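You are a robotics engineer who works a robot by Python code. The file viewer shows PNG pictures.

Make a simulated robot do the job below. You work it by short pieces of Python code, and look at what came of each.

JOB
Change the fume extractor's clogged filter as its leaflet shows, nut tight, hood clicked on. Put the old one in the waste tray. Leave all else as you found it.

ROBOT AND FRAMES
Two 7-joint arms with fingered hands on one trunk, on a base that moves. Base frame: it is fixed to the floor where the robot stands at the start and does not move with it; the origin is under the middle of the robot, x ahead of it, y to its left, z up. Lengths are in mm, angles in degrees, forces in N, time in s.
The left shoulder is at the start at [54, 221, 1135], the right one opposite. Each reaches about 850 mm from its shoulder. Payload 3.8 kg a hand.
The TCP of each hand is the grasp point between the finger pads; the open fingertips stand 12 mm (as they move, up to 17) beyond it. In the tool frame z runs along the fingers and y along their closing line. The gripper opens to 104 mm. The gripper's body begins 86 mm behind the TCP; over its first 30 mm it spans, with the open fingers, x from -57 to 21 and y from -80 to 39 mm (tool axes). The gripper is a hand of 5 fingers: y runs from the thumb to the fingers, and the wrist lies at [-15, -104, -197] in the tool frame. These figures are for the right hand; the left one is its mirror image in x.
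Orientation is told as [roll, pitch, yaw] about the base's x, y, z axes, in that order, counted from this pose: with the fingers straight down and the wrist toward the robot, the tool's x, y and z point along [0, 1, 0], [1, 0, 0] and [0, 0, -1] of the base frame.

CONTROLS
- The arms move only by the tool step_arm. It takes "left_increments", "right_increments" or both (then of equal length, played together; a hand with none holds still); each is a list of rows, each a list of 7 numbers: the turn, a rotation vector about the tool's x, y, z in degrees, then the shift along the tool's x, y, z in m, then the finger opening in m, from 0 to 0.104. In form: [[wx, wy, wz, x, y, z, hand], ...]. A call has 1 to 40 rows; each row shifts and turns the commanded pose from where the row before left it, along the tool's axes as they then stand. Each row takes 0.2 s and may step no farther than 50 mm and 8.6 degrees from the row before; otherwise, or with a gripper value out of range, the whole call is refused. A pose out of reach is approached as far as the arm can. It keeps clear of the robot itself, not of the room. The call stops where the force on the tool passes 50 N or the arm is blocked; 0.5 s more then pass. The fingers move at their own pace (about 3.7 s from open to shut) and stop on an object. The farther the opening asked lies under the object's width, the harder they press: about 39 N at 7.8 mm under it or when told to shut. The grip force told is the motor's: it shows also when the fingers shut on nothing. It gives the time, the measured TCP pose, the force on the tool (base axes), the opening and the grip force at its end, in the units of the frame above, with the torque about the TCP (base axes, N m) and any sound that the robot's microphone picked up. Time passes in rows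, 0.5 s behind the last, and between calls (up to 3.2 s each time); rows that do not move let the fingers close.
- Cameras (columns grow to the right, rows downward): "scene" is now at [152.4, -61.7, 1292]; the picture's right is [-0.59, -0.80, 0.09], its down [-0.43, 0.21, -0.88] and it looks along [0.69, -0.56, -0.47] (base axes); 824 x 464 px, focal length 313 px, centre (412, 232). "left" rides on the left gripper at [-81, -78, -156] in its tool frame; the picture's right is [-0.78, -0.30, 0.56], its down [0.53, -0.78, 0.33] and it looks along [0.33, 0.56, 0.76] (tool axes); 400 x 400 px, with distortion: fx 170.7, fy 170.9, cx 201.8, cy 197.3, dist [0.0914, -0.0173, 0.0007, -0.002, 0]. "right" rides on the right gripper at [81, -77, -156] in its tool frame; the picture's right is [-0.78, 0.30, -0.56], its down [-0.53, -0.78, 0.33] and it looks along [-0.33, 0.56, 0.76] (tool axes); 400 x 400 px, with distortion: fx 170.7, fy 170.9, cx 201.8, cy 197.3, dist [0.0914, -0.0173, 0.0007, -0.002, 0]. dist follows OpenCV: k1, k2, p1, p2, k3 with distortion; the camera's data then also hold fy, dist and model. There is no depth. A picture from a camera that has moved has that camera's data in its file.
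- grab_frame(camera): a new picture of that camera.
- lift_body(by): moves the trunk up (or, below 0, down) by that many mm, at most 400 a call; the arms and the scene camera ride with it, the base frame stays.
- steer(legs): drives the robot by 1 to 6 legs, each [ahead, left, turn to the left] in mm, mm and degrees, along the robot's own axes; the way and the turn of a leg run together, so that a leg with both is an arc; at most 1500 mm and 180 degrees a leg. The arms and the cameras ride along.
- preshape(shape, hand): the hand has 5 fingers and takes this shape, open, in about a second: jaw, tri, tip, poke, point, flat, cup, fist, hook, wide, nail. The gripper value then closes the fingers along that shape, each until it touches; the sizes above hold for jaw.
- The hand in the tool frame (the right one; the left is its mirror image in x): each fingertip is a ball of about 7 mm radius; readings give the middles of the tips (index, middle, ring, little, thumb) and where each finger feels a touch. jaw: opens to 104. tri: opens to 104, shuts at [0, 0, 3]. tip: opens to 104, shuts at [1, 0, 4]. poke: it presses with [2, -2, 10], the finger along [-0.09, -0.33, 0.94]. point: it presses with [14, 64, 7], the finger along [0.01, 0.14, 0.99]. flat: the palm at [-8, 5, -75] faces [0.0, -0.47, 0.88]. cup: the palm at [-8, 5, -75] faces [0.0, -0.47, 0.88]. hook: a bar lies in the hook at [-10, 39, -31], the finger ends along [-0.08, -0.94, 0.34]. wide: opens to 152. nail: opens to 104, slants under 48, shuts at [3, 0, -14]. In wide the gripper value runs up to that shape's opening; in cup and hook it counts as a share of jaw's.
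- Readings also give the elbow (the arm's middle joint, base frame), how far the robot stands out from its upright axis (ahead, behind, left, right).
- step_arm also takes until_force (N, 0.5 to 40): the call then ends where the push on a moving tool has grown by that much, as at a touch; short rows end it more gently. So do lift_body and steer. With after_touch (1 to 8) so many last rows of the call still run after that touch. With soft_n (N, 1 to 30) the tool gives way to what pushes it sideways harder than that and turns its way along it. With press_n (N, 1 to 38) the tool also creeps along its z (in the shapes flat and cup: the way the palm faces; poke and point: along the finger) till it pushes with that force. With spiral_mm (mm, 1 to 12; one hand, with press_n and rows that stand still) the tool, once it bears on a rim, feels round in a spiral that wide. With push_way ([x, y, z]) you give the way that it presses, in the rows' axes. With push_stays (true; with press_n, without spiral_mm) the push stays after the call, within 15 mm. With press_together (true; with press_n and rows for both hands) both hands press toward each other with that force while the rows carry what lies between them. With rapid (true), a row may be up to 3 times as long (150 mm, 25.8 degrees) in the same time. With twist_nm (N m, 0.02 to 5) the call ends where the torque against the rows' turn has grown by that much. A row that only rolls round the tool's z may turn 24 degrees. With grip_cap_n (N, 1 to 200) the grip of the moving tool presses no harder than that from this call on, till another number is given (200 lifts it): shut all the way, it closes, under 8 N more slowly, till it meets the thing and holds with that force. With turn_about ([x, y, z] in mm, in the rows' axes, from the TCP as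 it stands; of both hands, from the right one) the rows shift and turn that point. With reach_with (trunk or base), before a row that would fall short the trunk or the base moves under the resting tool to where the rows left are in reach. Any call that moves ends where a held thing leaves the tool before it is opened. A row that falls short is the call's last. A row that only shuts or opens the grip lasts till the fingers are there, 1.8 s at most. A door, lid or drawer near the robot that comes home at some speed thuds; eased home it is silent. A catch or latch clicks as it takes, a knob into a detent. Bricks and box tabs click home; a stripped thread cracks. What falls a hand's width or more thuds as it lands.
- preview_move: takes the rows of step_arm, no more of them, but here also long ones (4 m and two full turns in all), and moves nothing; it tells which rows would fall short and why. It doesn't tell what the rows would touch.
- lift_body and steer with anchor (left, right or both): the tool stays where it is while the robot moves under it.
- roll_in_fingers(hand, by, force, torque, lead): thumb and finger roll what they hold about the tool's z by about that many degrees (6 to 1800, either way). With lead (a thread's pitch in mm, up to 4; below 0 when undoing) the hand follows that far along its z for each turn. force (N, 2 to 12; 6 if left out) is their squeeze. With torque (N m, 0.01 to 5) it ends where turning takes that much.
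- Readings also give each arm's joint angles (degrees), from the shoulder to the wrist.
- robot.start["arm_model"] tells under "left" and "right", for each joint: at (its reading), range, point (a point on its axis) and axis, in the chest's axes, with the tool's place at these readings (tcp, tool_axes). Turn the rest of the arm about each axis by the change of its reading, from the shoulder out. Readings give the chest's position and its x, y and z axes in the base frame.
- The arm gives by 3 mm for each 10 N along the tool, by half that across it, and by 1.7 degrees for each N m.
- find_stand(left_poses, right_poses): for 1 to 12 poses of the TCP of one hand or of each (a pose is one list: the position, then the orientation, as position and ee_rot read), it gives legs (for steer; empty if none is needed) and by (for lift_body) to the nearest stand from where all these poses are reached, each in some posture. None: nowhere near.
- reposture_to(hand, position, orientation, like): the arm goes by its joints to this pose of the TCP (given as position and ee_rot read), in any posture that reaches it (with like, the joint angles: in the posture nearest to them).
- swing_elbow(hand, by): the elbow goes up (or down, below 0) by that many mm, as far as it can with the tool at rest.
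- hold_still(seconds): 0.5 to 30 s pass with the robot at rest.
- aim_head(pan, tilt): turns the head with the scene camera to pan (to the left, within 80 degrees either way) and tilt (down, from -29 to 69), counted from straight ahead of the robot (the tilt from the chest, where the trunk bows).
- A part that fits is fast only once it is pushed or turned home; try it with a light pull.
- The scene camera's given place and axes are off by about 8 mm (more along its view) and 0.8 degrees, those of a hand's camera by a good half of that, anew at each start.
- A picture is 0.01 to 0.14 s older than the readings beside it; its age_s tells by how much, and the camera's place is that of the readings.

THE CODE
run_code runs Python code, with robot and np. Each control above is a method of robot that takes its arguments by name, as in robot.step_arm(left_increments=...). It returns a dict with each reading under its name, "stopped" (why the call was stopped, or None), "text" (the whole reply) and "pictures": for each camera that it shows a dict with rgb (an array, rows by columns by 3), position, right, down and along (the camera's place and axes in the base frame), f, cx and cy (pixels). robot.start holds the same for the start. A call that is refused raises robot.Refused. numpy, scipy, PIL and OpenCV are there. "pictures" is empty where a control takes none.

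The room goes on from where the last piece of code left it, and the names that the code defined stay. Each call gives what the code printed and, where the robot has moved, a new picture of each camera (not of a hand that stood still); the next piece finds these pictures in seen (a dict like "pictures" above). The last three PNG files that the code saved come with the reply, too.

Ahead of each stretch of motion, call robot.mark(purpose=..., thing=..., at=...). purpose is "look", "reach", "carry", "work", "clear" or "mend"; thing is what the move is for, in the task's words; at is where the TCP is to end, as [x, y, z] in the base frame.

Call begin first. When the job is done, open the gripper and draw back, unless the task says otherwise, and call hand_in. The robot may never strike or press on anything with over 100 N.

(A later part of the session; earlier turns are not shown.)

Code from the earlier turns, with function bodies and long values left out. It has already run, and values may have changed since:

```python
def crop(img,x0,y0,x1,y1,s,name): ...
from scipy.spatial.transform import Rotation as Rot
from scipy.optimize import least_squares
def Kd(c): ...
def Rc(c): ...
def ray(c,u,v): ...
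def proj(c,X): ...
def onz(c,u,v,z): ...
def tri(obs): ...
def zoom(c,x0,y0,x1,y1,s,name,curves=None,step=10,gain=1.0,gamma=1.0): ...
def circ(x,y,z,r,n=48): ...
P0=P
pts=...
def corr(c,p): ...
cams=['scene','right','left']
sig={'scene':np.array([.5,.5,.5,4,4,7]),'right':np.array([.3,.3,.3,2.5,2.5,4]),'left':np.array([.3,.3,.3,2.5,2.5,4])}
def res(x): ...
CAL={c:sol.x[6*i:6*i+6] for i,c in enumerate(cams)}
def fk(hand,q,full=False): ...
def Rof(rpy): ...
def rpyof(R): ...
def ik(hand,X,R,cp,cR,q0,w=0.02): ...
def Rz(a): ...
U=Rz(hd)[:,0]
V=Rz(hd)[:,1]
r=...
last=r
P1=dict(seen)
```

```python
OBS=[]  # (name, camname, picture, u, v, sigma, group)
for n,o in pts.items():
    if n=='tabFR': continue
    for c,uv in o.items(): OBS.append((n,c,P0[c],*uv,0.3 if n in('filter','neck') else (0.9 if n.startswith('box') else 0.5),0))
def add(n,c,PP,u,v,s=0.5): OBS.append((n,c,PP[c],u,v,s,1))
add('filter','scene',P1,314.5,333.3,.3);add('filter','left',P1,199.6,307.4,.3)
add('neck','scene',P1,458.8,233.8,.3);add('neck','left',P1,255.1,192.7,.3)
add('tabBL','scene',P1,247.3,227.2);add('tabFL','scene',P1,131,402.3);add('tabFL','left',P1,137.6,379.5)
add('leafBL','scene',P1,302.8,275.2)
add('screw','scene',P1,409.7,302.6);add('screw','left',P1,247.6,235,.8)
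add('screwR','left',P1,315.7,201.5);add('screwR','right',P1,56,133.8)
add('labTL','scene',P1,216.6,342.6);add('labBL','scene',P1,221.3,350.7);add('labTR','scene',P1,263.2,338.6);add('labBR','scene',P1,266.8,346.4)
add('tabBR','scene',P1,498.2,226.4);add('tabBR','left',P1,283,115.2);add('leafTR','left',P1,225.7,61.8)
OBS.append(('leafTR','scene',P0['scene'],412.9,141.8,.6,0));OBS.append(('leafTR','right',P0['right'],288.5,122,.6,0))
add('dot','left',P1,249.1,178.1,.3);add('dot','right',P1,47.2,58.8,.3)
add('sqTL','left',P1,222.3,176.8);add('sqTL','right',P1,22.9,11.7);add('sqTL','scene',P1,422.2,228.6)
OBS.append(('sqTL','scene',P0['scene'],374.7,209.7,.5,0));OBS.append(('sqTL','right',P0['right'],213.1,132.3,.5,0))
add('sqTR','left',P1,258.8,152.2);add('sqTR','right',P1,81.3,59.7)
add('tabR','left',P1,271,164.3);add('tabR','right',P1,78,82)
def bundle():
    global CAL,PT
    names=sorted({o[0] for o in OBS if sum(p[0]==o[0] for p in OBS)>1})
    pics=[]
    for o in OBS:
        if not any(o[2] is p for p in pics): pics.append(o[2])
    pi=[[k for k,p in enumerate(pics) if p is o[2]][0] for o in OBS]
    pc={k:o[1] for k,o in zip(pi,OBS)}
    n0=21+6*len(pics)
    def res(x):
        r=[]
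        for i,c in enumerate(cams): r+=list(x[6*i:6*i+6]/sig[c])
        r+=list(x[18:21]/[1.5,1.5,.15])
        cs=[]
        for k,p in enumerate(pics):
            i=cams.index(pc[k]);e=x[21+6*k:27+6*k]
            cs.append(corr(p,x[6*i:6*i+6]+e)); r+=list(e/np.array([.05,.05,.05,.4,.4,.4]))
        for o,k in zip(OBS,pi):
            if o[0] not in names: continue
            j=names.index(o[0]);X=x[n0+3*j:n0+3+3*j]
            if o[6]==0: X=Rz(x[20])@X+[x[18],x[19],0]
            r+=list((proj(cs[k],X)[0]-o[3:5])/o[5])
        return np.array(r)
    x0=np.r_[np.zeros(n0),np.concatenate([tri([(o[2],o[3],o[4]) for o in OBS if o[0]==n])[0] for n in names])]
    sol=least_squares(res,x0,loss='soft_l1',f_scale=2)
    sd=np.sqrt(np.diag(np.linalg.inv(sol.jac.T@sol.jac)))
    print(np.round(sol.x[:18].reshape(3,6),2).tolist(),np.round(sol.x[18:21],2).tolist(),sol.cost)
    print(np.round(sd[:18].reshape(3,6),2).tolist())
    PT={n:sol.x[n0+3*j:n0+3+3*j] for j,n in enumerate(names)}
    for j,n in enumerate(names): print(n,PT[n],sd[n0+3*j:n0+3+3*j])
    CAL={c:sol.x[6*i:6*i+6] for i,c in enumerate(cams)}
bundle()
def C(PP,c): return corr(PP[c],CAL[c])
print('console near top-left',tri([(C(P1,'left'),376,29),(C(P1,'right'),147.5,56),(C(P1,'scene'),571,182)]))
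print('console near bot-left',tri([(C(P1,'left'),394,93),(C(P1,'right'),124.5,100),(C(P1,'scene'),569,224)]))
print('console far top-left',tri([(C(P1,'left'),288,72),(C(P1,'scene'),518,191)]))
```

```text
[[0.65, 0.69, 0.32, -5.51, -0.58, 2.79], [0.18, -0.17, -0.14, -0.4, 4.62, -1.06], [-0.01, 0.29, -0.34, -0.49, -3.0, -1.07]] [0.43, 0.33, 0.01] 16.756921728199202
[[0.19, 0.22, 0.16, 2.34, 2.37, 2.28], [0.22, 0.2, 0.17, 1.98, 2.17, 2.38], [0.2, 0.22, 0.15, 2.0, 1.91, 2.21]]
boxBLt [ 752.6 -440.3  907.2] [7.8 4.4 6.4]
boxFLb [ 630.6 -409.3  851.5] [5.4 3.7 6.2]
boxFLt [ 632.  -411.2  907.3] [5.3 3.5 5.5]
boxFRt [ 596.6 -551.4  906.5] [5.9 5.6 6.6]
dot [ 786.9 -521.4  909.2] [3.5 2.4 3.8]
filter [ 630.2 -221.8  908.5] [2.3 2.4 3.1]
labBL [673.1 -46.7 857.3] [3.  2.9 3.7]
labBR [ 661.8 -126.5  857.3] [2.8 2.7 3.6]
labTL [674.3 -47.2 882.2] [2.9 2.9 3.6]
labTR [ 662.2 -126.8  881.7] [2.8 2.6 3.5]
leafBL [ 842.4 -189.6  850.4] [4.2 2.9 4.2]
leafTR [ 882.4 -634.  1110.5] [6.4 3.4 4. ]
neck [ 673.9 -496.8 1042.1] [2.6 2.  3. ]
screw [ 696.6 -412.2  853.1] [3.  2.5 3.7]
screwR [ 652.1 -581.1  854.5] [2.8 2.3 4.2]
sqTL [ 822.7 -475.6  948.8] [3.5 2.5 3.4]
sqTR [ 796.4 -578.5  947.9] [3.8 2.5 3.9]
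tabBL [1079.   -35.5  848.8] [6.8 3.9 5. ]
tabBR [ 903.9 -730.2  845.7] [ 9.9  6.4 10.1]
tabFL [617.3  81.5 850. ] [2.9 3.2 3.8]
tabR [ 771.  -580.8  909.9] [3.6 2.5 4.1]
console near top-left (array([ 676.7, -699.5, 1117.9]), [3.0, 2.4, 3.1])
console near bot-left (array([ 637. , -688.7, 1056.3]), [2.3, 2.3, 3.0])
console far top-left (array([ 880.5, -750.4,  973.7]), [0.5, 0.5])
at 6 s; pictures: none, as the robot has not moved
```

```python
from scipy.spatial.transform import Slerp
from scipy.ndimage import gaussian_filter1d
def pose(h,r=None):
    r=r or last; return np.array(r[h+'_position'],float),Rof(r[h+'_ee_rot'])
def mkpath(h,wps,rpy=None,g=None,g0=None,step=35,n=None,rnd=25,start=None,ease=True,rot_span=(0,1),g_span=(0,1)):
    p0,Ra=start or pose(h)
    Rb=Ra if rpy is None else Rof(rpy)
    W=[p0]+[np.array(w,float) for w in wps]
    Q=[W[0]]
    for i in range(1,len(W)-1):
        a,b,c=W[i-1],W[i],W[i+1]
        ra=min(rnd,np.linalg.norm(a-b)/2);rc=min(rnd,np.linalg.norm(c-b)/2)
        A=b+(a-b)/np.linalg.norm(a-b)*ra;Cc=b+(c-b)/np.linalg.norm(c-b)*rc
        for t in np.linspace(0,1,12): Q.append((1-t)**2*A+2*t*(1-t)*b+t*t*Cc)
    Q.append(W[-1]);Q=np.array(Q)
    s=np.r_[0,np.cumsum(np.linalg.norm(np.diff(Q,axis=0),axis=1)+1e-9)]
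    ang=np.degrees(Rot.from_matrix(Ra.T@Rb).magnitude())/(rot_span[1]-rot_span[0])
    if n is None: n=int(np.ceil(max(s[-1]/step,ang/7.5,1)))+(2 if ease else 0)
    w=np.ones(n)
    if ease and n>=5: w[[0,-1]]=.35;w[[1,-2]]=.7
    elif ease and n>=3: w[[0,-1]]=.55
    f=np.cumsum(w)/w.sum()
    rv=Rot.from_matrix(Ra.T@Rb).as_rotvec()
    if g0 is None: g0=g
    rows=[];p=p0;R=Ra
    for t in f:
        pn=np.array([np.interp(t*s[-1],s,Q[:,k]) for k in range(3)])
        tr=np.clip((t-rot_span[0])/(rot_span[1]-rot_span[0]),0,1)
        Rn=Ra@Rot.from_rotvec(rv*tr).as_matrix()
        tg=np.clip((t-g_span[0])/(g_span[1]-g_span[0]),0,1)
        rows.append([*map(float,np.degrees(Rot.from_matrix(R.T@Rn).as_rotvec())),*map(float,R.T@(pn-p)/1000),float(g0+(g-g0)*tg)/1000])
        p,R=pn,Rn
    return rows
def still(g,n=1): return [[0,0,0,0,0,0,g/1000]]*n
KN={'stopped','text','t','pictures','trunk travel left (down, up)','robot x, y, heading','stands out','chest position','chest axes','head pan, tilt'}
def show(h,r=None):
    r=r or last
    o='right' if h=='left' else 'left'
    print('t',r['t'],'stopped:',r['stopped'])
    print('  '+'; '.join(f"{k.replace(h+'_','')}={v}" for k,v in r.items() if k not in KN and not k.startswith(o+'_') and 'elbow' not in k))
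def run(h,rows,**kw):
    global last
    last=robot.step_arm(**{h+'_increments':rows},**kw);show(h);return last
robot.mark(purpose='reach',thing='hood',at=[674,-497,1027])
last=robot.preshape(shape='tri',hand='left');show('left')
rows=mkpath('left',[[674,-497,1105],[674,-497,1070]],[0,0,-50],g=75,g0=104,step=25)
print(robot.preview_move(left_increments=rows)['text'])
run('left',rows);
```

```text
t 7.3 stopped: None
  position=[627.9, -423.5, 1150.6]; ee_rot=[0.0, 0.0, -14.2]; wrist_force=[0.0, -0.6, 0.0]; wrist_torque=[-0.03, 0.04, -0.01]; grip_width=102.1; grasp_force=0.1; shape=tri; fingertips=[[-7.3, 57.3, 3.2], [9.8, 58.8, 4.1], [24.8, -7.6, -51.7], [36.9, -9.1, -57.1], [0.1, -58.6, 2.2]]; joint angles=[84.3, 17.6, -65.1, 101.2, 48.3, -103.2, 68.7]
every row is in reach
left fingertips at the last pose, as now bent (base frame): [[704.0, -546.0, 1067.0], [718.0, -536.0, 1066.0], [688.0, -475.0, 1122.0], [696.0, -466.0, 1127.0], [635.0, -451.0, 1068.0]]
t 9.4 stopped: None
  position=[673.7, -496.0, 1071.1]; ee_rot=[0.2, 0.0, -50.0]; wrist_force=[0.1, -0.3, 0.3]; wrist_torque=[-0.01, -0.03, 0.01]; grip_width=76.7; grasp_force=0.0; shape=tri; fingertips=[[-8.0, 44.4, 4.3], [9.0, 45.1, 3.0], [24.8, -7.1, -54.9], [36.0, -8.2, -61.6], [0.0, -44.9, 2.8]]; joint angles=[77.5, 12.6, -67.1, 81.3, 54.6, -73.1, 27.4]; left joints allow a turn about the tool's z of=[70.0, -100.0]
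at 9 s; pictures: scene, left
```

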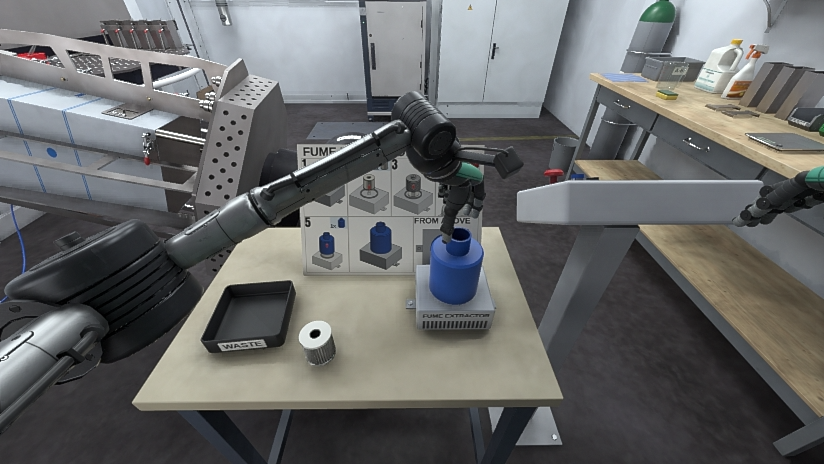

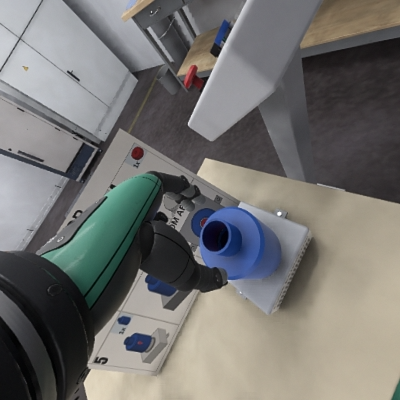

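```python
P2=dict(seen);r2=last
def tips(h,r=None):
    r=r or last;p,R=pose(h,r);return np.array(r[h+'_fingertips'])@R.T+p
def ball(c,X,rad=7):
    d=X-np.array(c['position']);d/=np.linalg.norm(d);a=np.cross(d,[0,0,1.]);a/=np.linalg.norm(a);b=np.cross(d,a)
    t=np.linspace(0,2*np.pi,20);return X+rad*(np.outer(np.cos(t),a)+np.outer(np.sin(t),b))
def tipc(c,h): return np.vstack([ball(c,X) for X in tips(h)[[0,1,4]]])
n=PT['neck']
cv_=[circ(n[0],n[1],n[2],22),circ(n[0],n[1],n[2]-37,47),circ(n[0],n[1],n[2]-135,47)]
zoom(C(P2,'left'),160,165,325,325,8,'a.png',curves=cv_+[tipc(C(P2,'left'),'left')])
zoom(C(P2,'scene'),410,170,510,310,8,'b.png',curves=cv_+[tipc(C(P2,'scene'),'left')])
zoom(C(P2,'left'),70,110,260,400,4,'c.png',curves=[np.array([PT[k] for k in PT])])
```

```text
at 9 s; pictures: a.png, b.png, c.png
```

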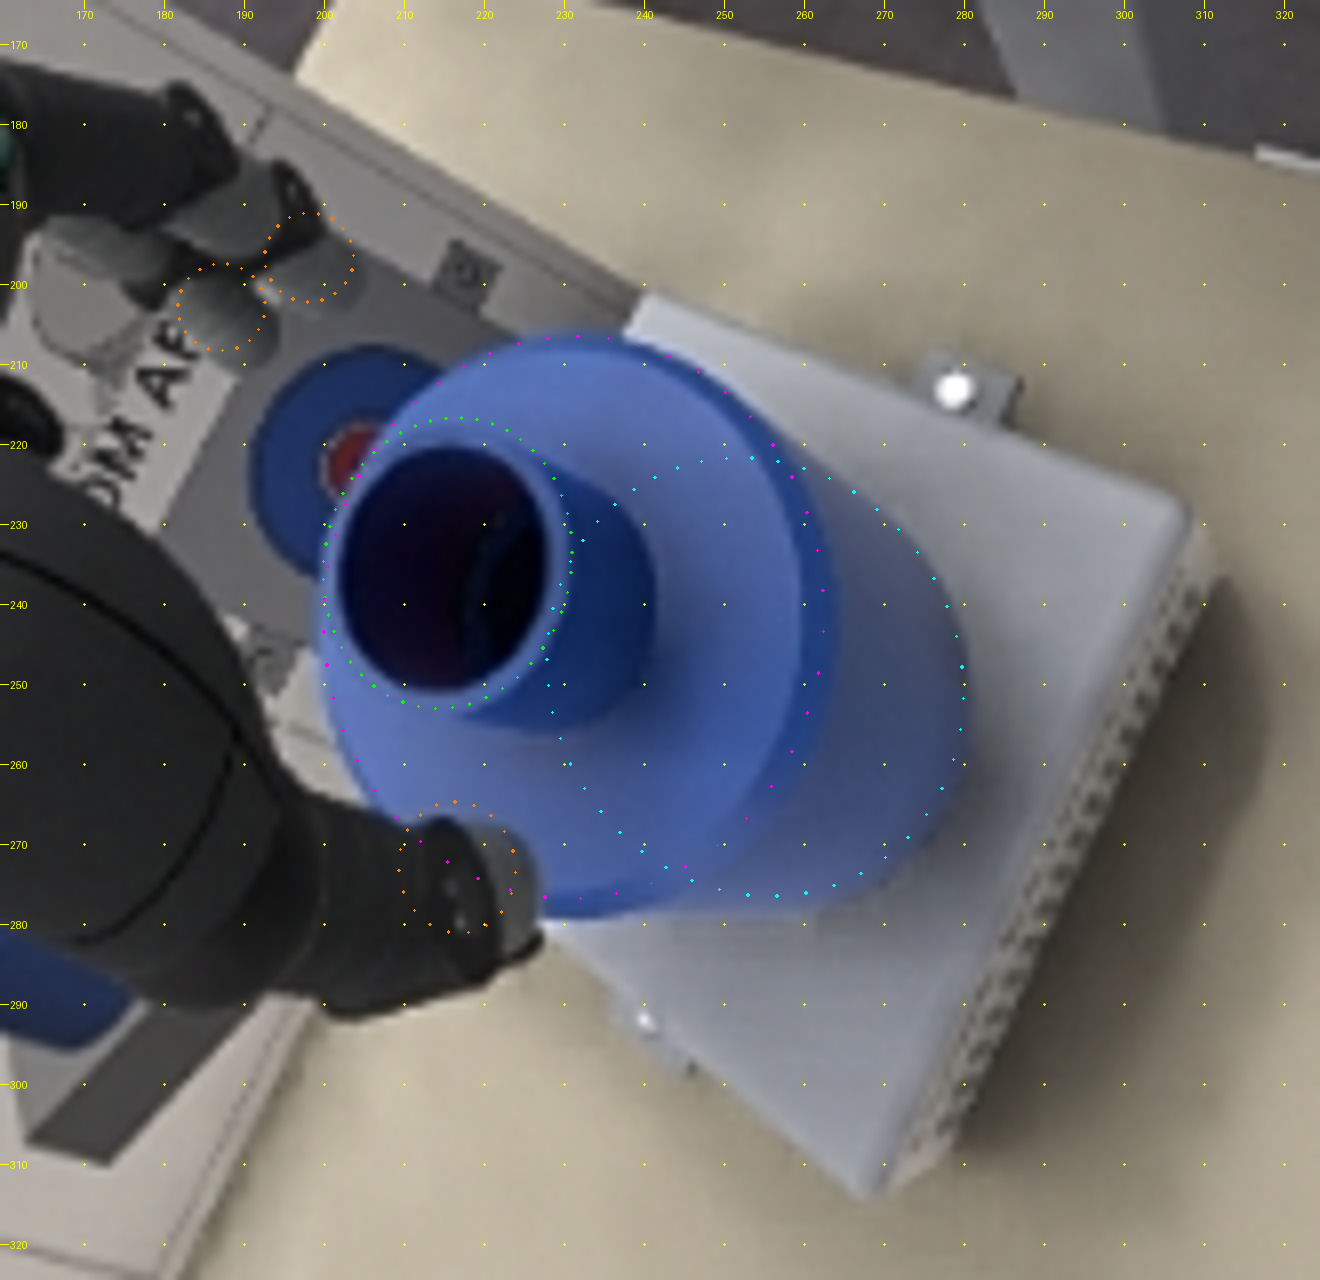

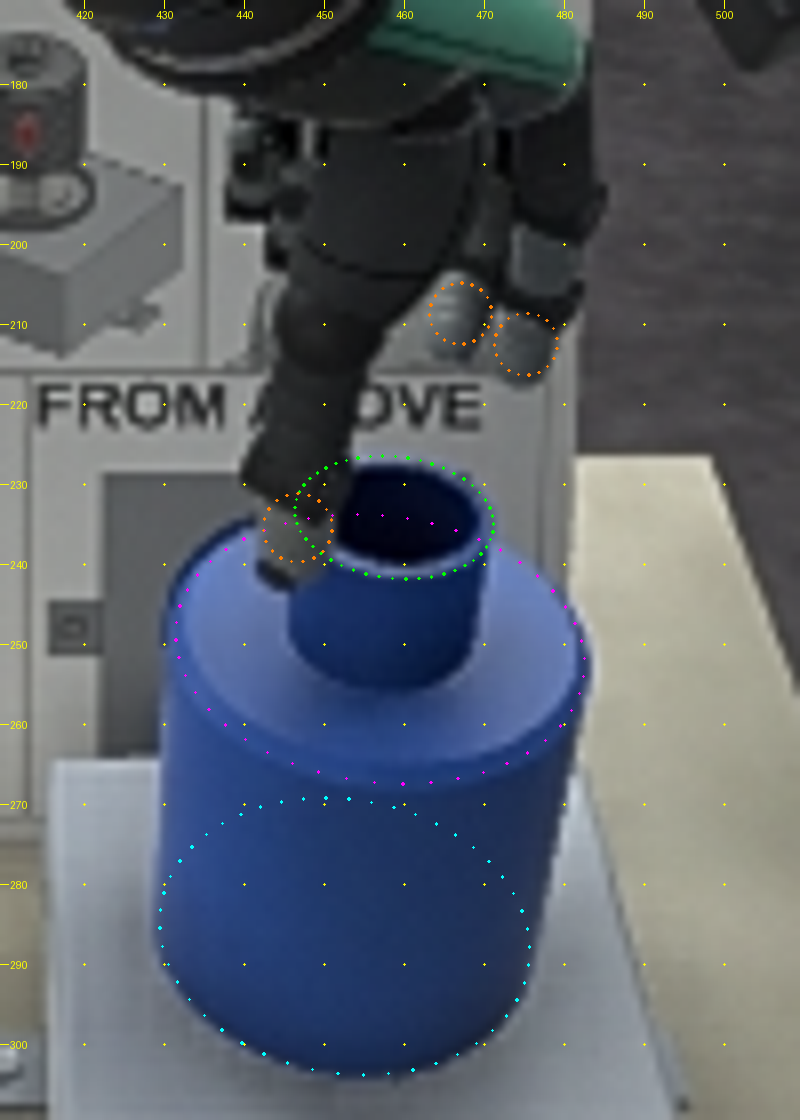

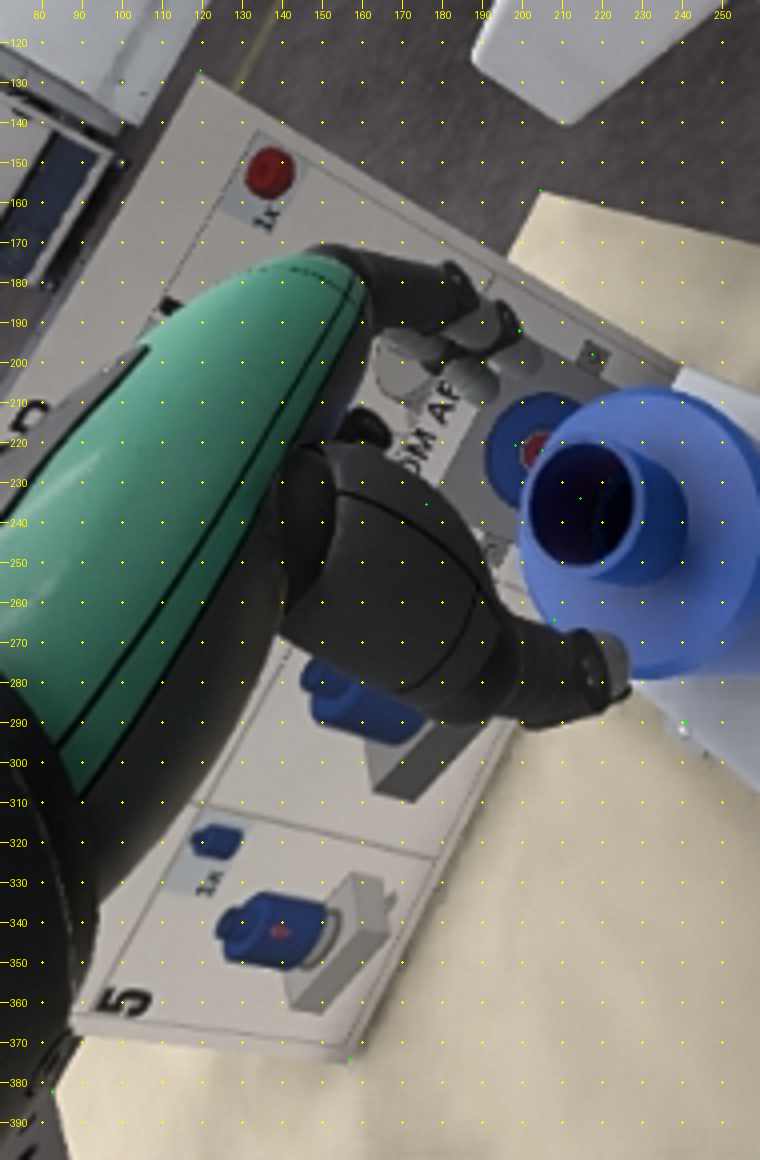

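```python
add('neck','left',P2,214.7,235.6,.3);add('screwR','left',P2,278.8,213.1);add('screw','left',P2,240,292,.8);add('tabR','left',P2,217.7,198.6);add('leafTR','left',P2,119.4,127.4);add('tabBR','left',P2,204.8,157.2);add('leafBL','left',P2,156.7,375,.7)
bundle()
n=PT['neck']
if np.linalg.norm(n-[674,-497,1042])<4:
    rows=mkpath('left',[[n[0],n[1],n[2]-14.5]],[0,0,-50],g=60,g0=75,step=14)
    run('left',rows,until_force=8)
    robot.mark(purpose='reach',thing='hood',at=[n[0],n[1],n[2]-14.5])
    if not last['stopped']: run('left',still(30,1)+still(30,2))
```

```text
[[0.7, 0.66, 0.32, -6.85, -0.58, 3.03], [0.24, -0.18, -0.16, -0.74, 3.45, -0.74], [-0.03, 0.28, -0.39, -1.86, -3.33, -0.12]] [0.57, 0.13, 0.01] 19.20887735112872
[[0.17, 0.2, 0.15, 2.05, 2.25, 2.11], [0.21, 0.18, 0.16, 1.84, 1.84, 2.21], [0.17, 0.18, 0.15, 1.67, 1.47, 1.95]]
boxBLt [ 753.9 -438.9  907.5] [7.5 4.  6.3]
boxFLb [ 631.9 -408.   851.7] [5.1 3.3 6. ]
boxFLt [ 633.2 -409.9  907.4] [5.  3.1 5.4]
boxFRt [ 598.  -550.1  906.7] [5.6 5.4 6.5]
dot [ 788.5 -520.2  909. ] [2.6 1.8 3.6]
filter [ 631.4 -220.5  908.5] [1.6 1.6 3. ]
labBL [674.  -45.4 857.6] [2.4 2.3 3.5]
labBR [ 662.8 -125.1  857.5] [2.2 2.  3.5]
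labTL [675.2 -45.8 882.5] [2.4 2.3 3.4]
labTR [ 663.3 -125.4  881.9] [2.2 2.  3.4]
leafBL [ 843.8 -188.1  850.5] [2.8 2.1 3.4]
leafTR [ 883.3 -632.6 1111. ] [4.9 2.7 3.3]
neck [ 675.  -495.5 1042.3] [1.7 1.4 2.8]
screw [ 697.6 -410.4  853.9] [1.9 1.6 3.3]
screwR [ 653.8 -580.2  854.4] [1.7 1.6 3.8]
sqTL [ 824.3 -474.4  948.8] [2.5 1.8 3.2]
sqTR [ 798.1 -577.4  947.8] [3.  1.9 3.7]
tabBL [1079.8  -33.9  849.4] [6.  3.2 4.7]
tabBR [ 904.3 -728.5  846.9] [8.7 5.8 9.3]
tabFL [618.2  82.8 850.2] [2.3 2.7 3.6]
tabR [ 772.4 -579.8  910. ] [2.5 1.8 3.7]
t 11.6 stopped: None
  position=[673.4, -494.9, 1027.0]; ee_rot=[-0.1, 0.3, -49.8]; wrist_force=[-0.4, 0.4, 0.1]; wrist_torque=[0.03, -0.01, 0.02]; grip_width=59.7; grasp_force=0.0; shape=tri; fingertips=[[-8.1, 37.0, 3.9], [9.3, 37.3, 3.5], [24.8, -7.1, -54.9], [36.0, -8.1, -62.4], [0.2, -37.6, 2.6]]; joint angles=[74.1, 13.3, -69.8, 80.6, 52.7, -68.8, 27.7]; left joints allow a turn about the tool's z of=[70.0, -100.0]
t 13.3 stopped: None
  position=[676.2, -496.0, 1027.1]; ee_rot=[-0.1, 0.3, -49.8]; wrist_force=[1.2, -0.9, 0.1]; mean force=[0.75, -0.44, 0.05]; wrist_torque=[-0.03, -0.03, 0.03]; grip_width=33.1; grasp_force=14.7; shape=tri; fingertips=[[-9.4, 27.3, 4.0], [8.8, 24.4, 4.0], [23.8, -6.7, -63.1], [36.5, -7.3, -68.9], [0.3, -25.0, 2.7]]; touch=[[-8.4, 22.8, 3.5], [7.1, 21.2, 4.3], None, None, [-0.5, -20.1, 2.7]]; joint angles=[74.2, 13.3, -69.8, 80.5, 52.7, -68.8, 27.7]; left joints allow a turn about the tool's z of=[70.0, -100.0]
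at 13 s; pictures: scene, left
```

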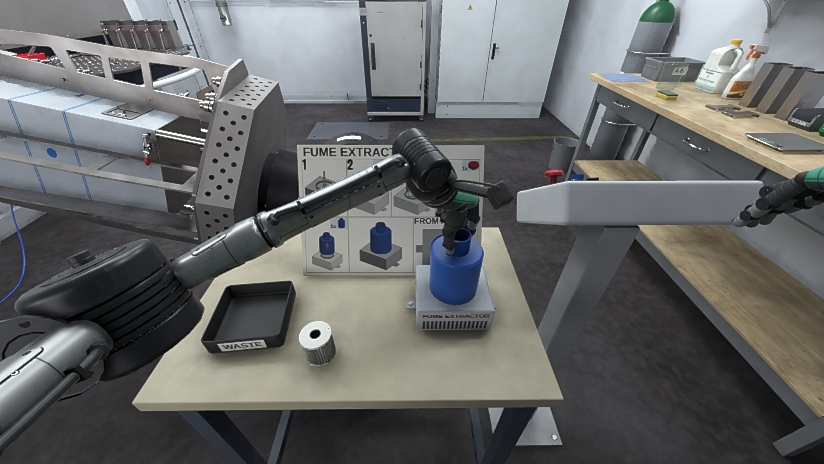

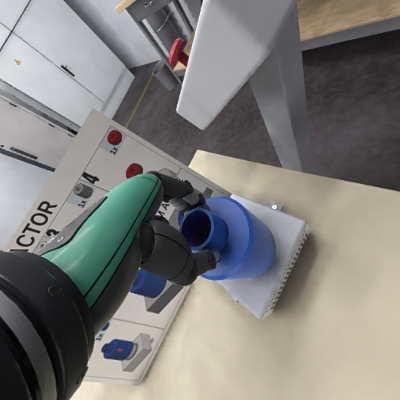

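```python
P3=dict(seen);r3=last
CMD={'left':(np.array([675,-495.8,1027.]),Rof([-0.1,0.15,-49.9])),'right':(np.array([428.7,-810.6,1147.6]),Rof([0,0,-14.2]))}
GR={'left':30,'right':104}
LOG=[]
def apply_rows(pR,rows):
    p,R=pR
    for w in rows:
        p=p+R@np.array(w[3:6])*1000;R=R@Rot.from_rotvec(np.radians(w[:3])).as_matrix()
    return p,R
def run(h,rows,**kw):
    global last
    last=robot.step_arm(**{h+'_increments':rows},**kw);show(h)
    if last['stopped']: CMD[h]=pose(h)
    else: CMD[h]=apply_rows(CMD[h],rows)
    GR[h]=rows[-1][6]*1000
    LOG.append((h,last['t'],CMD[h][0].copy(),pose(h)[0],last['stopped']))
    print('  cmd',CMD[h][0],rpyof(CMD[h][1]),'meas-cmd',pose(h)[0]-CMD[h][0])
    return last
def path(h,wps,rpy=None,g=None,**kw):
    return mkpath(h,wps,rpy,g=GR[h] if g is None else g,g0=kw.pop('g0',GR[h]),start=kw.pop('start',CMD[h]),**kw)
HOOD_ON=CMD['left']
robot.mark(purpose='work',thing='hood',at=[675,-496,1047])
run('left',still(20,1)+[[0,0,0,0,0,-0.002,0.02]]*10);
```

```text
t 15.9 stopped: None
  position=[674.9, -495.8, 1047.5]; ee_rot=[-0.1, 0.2, -49.8]; wrist_force=[-0.3, 0.4, -0.7]; wrist_torque=[-0.02, 0.03, 0.01]; grip_width=26.9; grasp_force=34.2; shape=tri; fingertips=[[-9.6, 25.0, 3.9], [10.8, 23.4, 3.8], [25.2, -3.9, -65.3], [37.5, -5.8, -70.1], [-1.3, -25.7, 3.1]]; touch=[[-9.0, 21.5, 3.5], [8.0, 19.9, 4.1], None, None, [-2.6, -20.5, 2.6]]; joint angles=[75.7, 13.0, -68.5, 80.7, 53.8, -70.8, 27.4]; left joints allow a turn about the tool's z of=[70.0, -100.0]; heard=pop
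  cmd [ 675.1 -495.8 1047. ] [ -0.1   0.2 -49.9] meas-cmd [-0.2  0.   0.5]
at 16 s; pictures: scene, left
```

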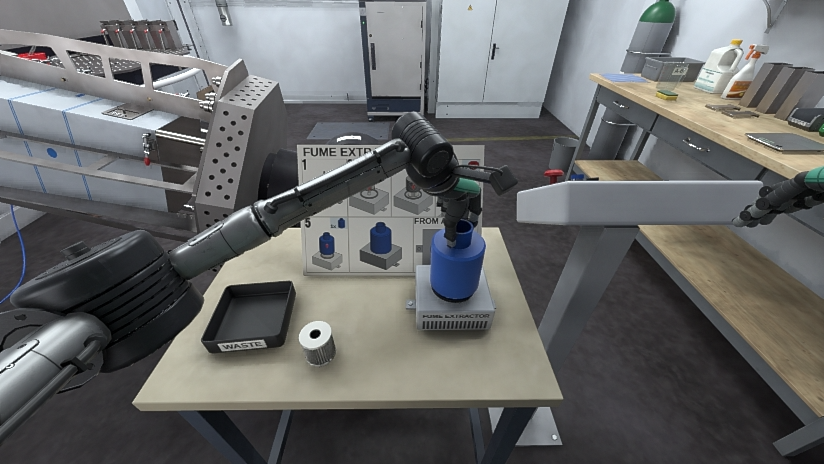

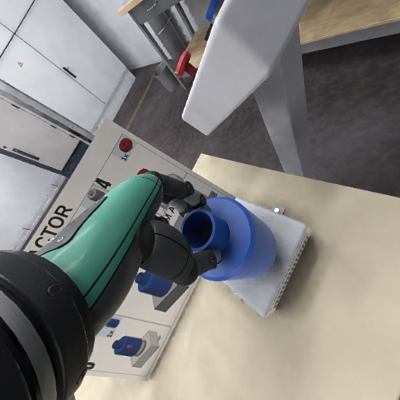

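```python
P4=dict(seen);r4=last
def hoodc(x,y,zt): return [circ(x,y,zt,21.3),circ(x,y,zt-37,47.7),circ(x,y,zt-135,47.7)]
n=PT['neck']
zoom(C(P3,'left'),160,180,300,300,8,'a.png',curves=hoodc(*n))
zoom(C(P4,'left'),160,180,300,300,8,'b.png',curves=hoodc(n[0],n[1],n[2]+20))
zoom(C(P4,'scene'),410,200,510,320,9,'c.png',curves=hoodc(n[0],n[1],n[2]+20))
for k in ['filter','screw','leafBL','boxFLb','boxBLt','tabFL','neck','labBR']: print(k,round(PT[k]@U),round(PT[k]@V))
T_=[onz(C(P1,'scene'),*uv,886) for uv in [(199.5,340.5),(279.5,333.5),(291.5,279.5),(226,285)]];print(T_,[(round(t@U),round(t@V)) for t in T_],np.mean(T_,0))
```

```text
filter 666 -58
screw 777 -225
leafBL 864 26
boxFLb 713 -239
boxBLt 839 -239
tabFL 579 233
neck 776 -313
labBR 673 42
[array([685.5, -16.3, 886. ]), array([ 663.8, -154.5,  886. ]), array([ 798.9, -171.1,  886. ]), array([818. , -36.6, 886. ])] [(668, 154), (681, 14), (816, 32), (802, 167)] [741.5 -94.6 886. ]
at 16 s; pictures: a.png, b.png, c.png
```

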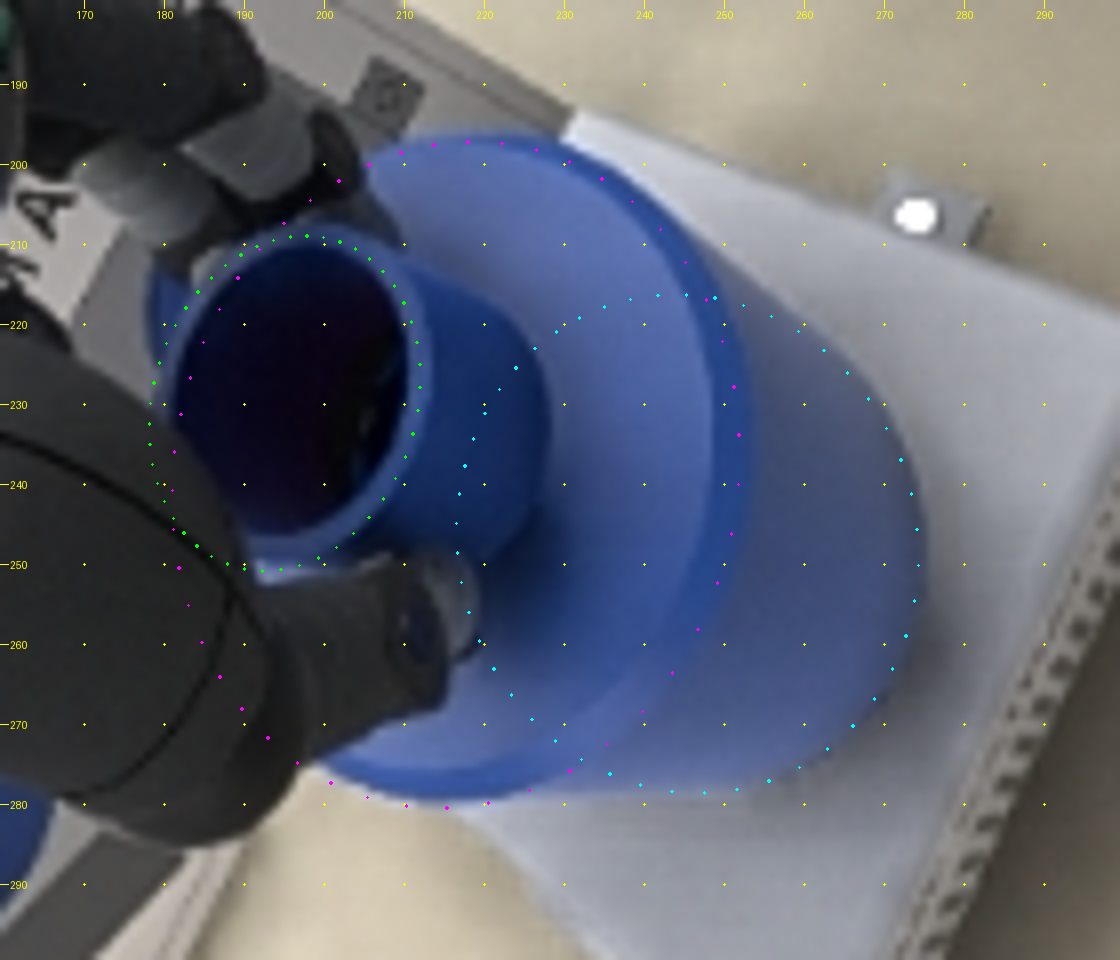

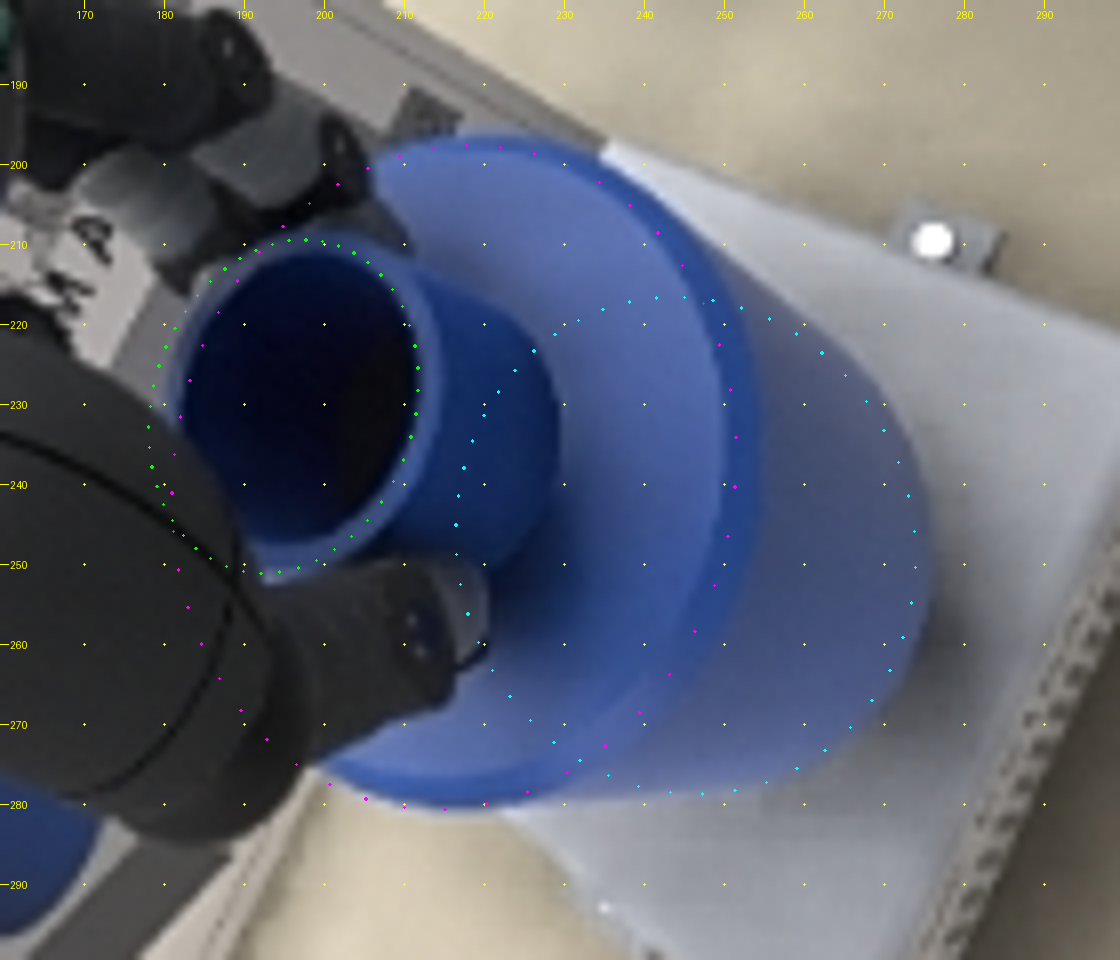

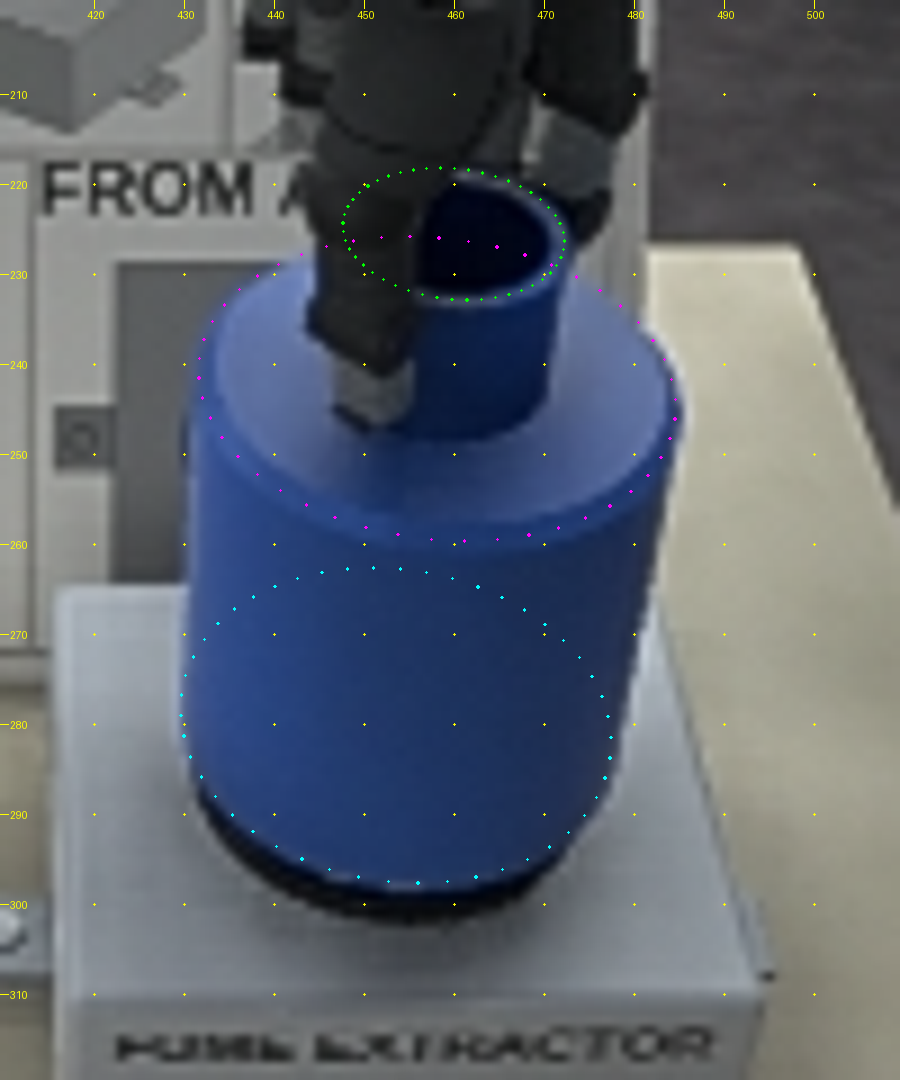

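```python
def uv(u,v,z): return u*U+v*V+np.array([0,0,z])
HP=uv(795,-135,970)
robot.mark(purpose='carry',thing='hood',at=HP.tolist())
p=CMD['left'][0]
rows=path('left',[[p[0],p[1],1165],[HP[0],HP[1],1160],[HP[0],HP[1],984]],[0,0,-50],step=26,rnd=30)
run('left',rows)
if not last['stopped']:
    run('left',path('left',[[HP[0],HP[1],960]],n=10,ease=False),until_force=3)
```

```text
t 20.4 stopped: None
  position=[737.9, -328.0, 983.0]; ee_rot=[0.1, -0.2, -50.4]; wrist_force=[0.2, -0.3, -1.5]; wrist_torque=[-0.04, 0.02, 0.02]; grip_width=26.8; grasp_force=35.1; shape=tri; fingertips=[[-10.3, 24.0, 4.9], [9.3, 24.9, 3.8], [25.2, -3.9, -65.3], [37.5, -5.8, -70.1], [7.8, -24.5, 2.7]]; touch=[[-9.5, 20.0, 4.2], [7.9, 21.9, 4.1], None, None, [6.0, -20.8, 1.2]]; joint angles=[63.5, 37.4, -61.6, 89.6, 60.9, -61.9, 9.4]; left joints allow a turn about the tool's z of=[80.0, -140.0]
  cmd [ 737.  -327.2  984. ] [  0.   0. -50.] meas-cmd [ 0.9 -0.8 -1. ]
t 22.7 stopped: stopped in row 9 (left hand): the force on the tool changed by as much as was asked; the commanded pose now lies on the row's line, as far along as the tool got
  position=[737.5, -326.0, 967.5]; ee_rot=[0.2, -0.1, -50.3]; wrist_force=[-1.1, -0.3, -0.1]; wrist_torque=[0.01, 0.04, 0.04]; grip_width=27.0; grasp_force=34.1; shape=tri; fingertips=[[-9.4, 25.0, 4.5], [9.1, 23.0, 3.7], [25.2, -3.9, -65.3], [37.5, -5.8, -70.1], [-2.1, -25.7, 3.1]]; touch=[[-7.9, 20.8, 4.6], [6.8, 19.5, 4.0], None, None, [-1.6, -21.7, 2.7]]; joint angles=[62.2, 37.2, -62.0, 88.9, 60.0, -60.5, 9.1]; left joints allow a turn about the tool's z of=[80.0, -140.0]; stopped in row 9 (left hand)=the force on the tool changed by as much as was asked; the commanded pose now lies on the row's line, as far along as the tool got
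  cmd [ 737.5 -326.   967.5] [  0.2  -0.1 -50.3] meas-cmd [0. 0. 0.]
at 23 s; pictures: scene, left
```

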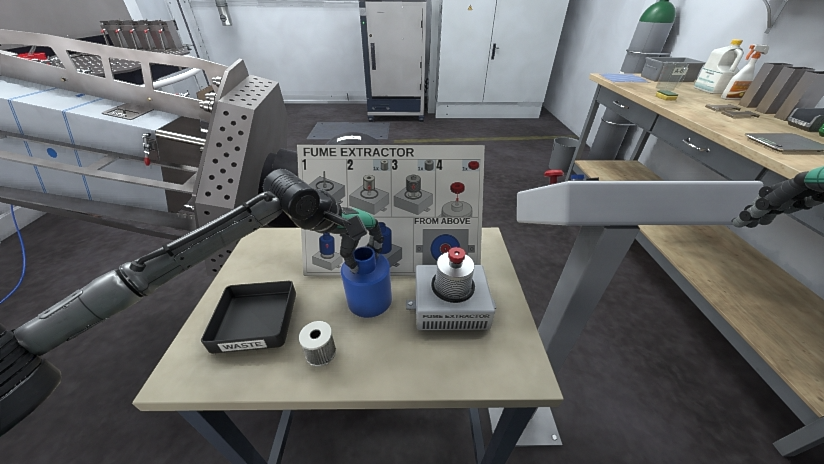

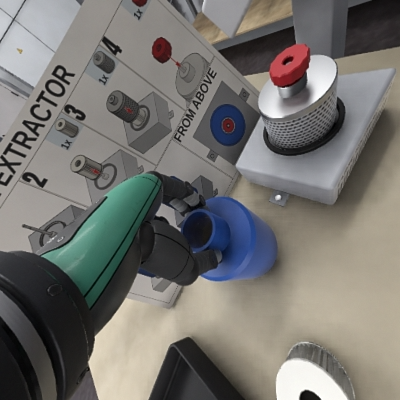

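```python
P5=dict(seen);r5=last
CMD['left']=(np.array([737,-327.2,967.8]),Rof([0,0,-50]))
HOOD_TAB=CMD['left']
n=PT['neck']
ax=np.array([[n[0],n[1],z] for z in range(900,1031,10)])
zoom(C(P5,'left'),240,30,370,170,9,'a.png',curves=[ax])
zoom(C(P5,'scene'),420,235,495,315,14,'b.png',curves=[ax])
g=robot.grab_frame(camera='right');P5['right']=g['pictures']['right']
zoom(C(P5,'left'),0,0,260,300,4.5,'c.png',step=50)
```

```text
at 23 s; pictures: a.png, b.png, c.png
```

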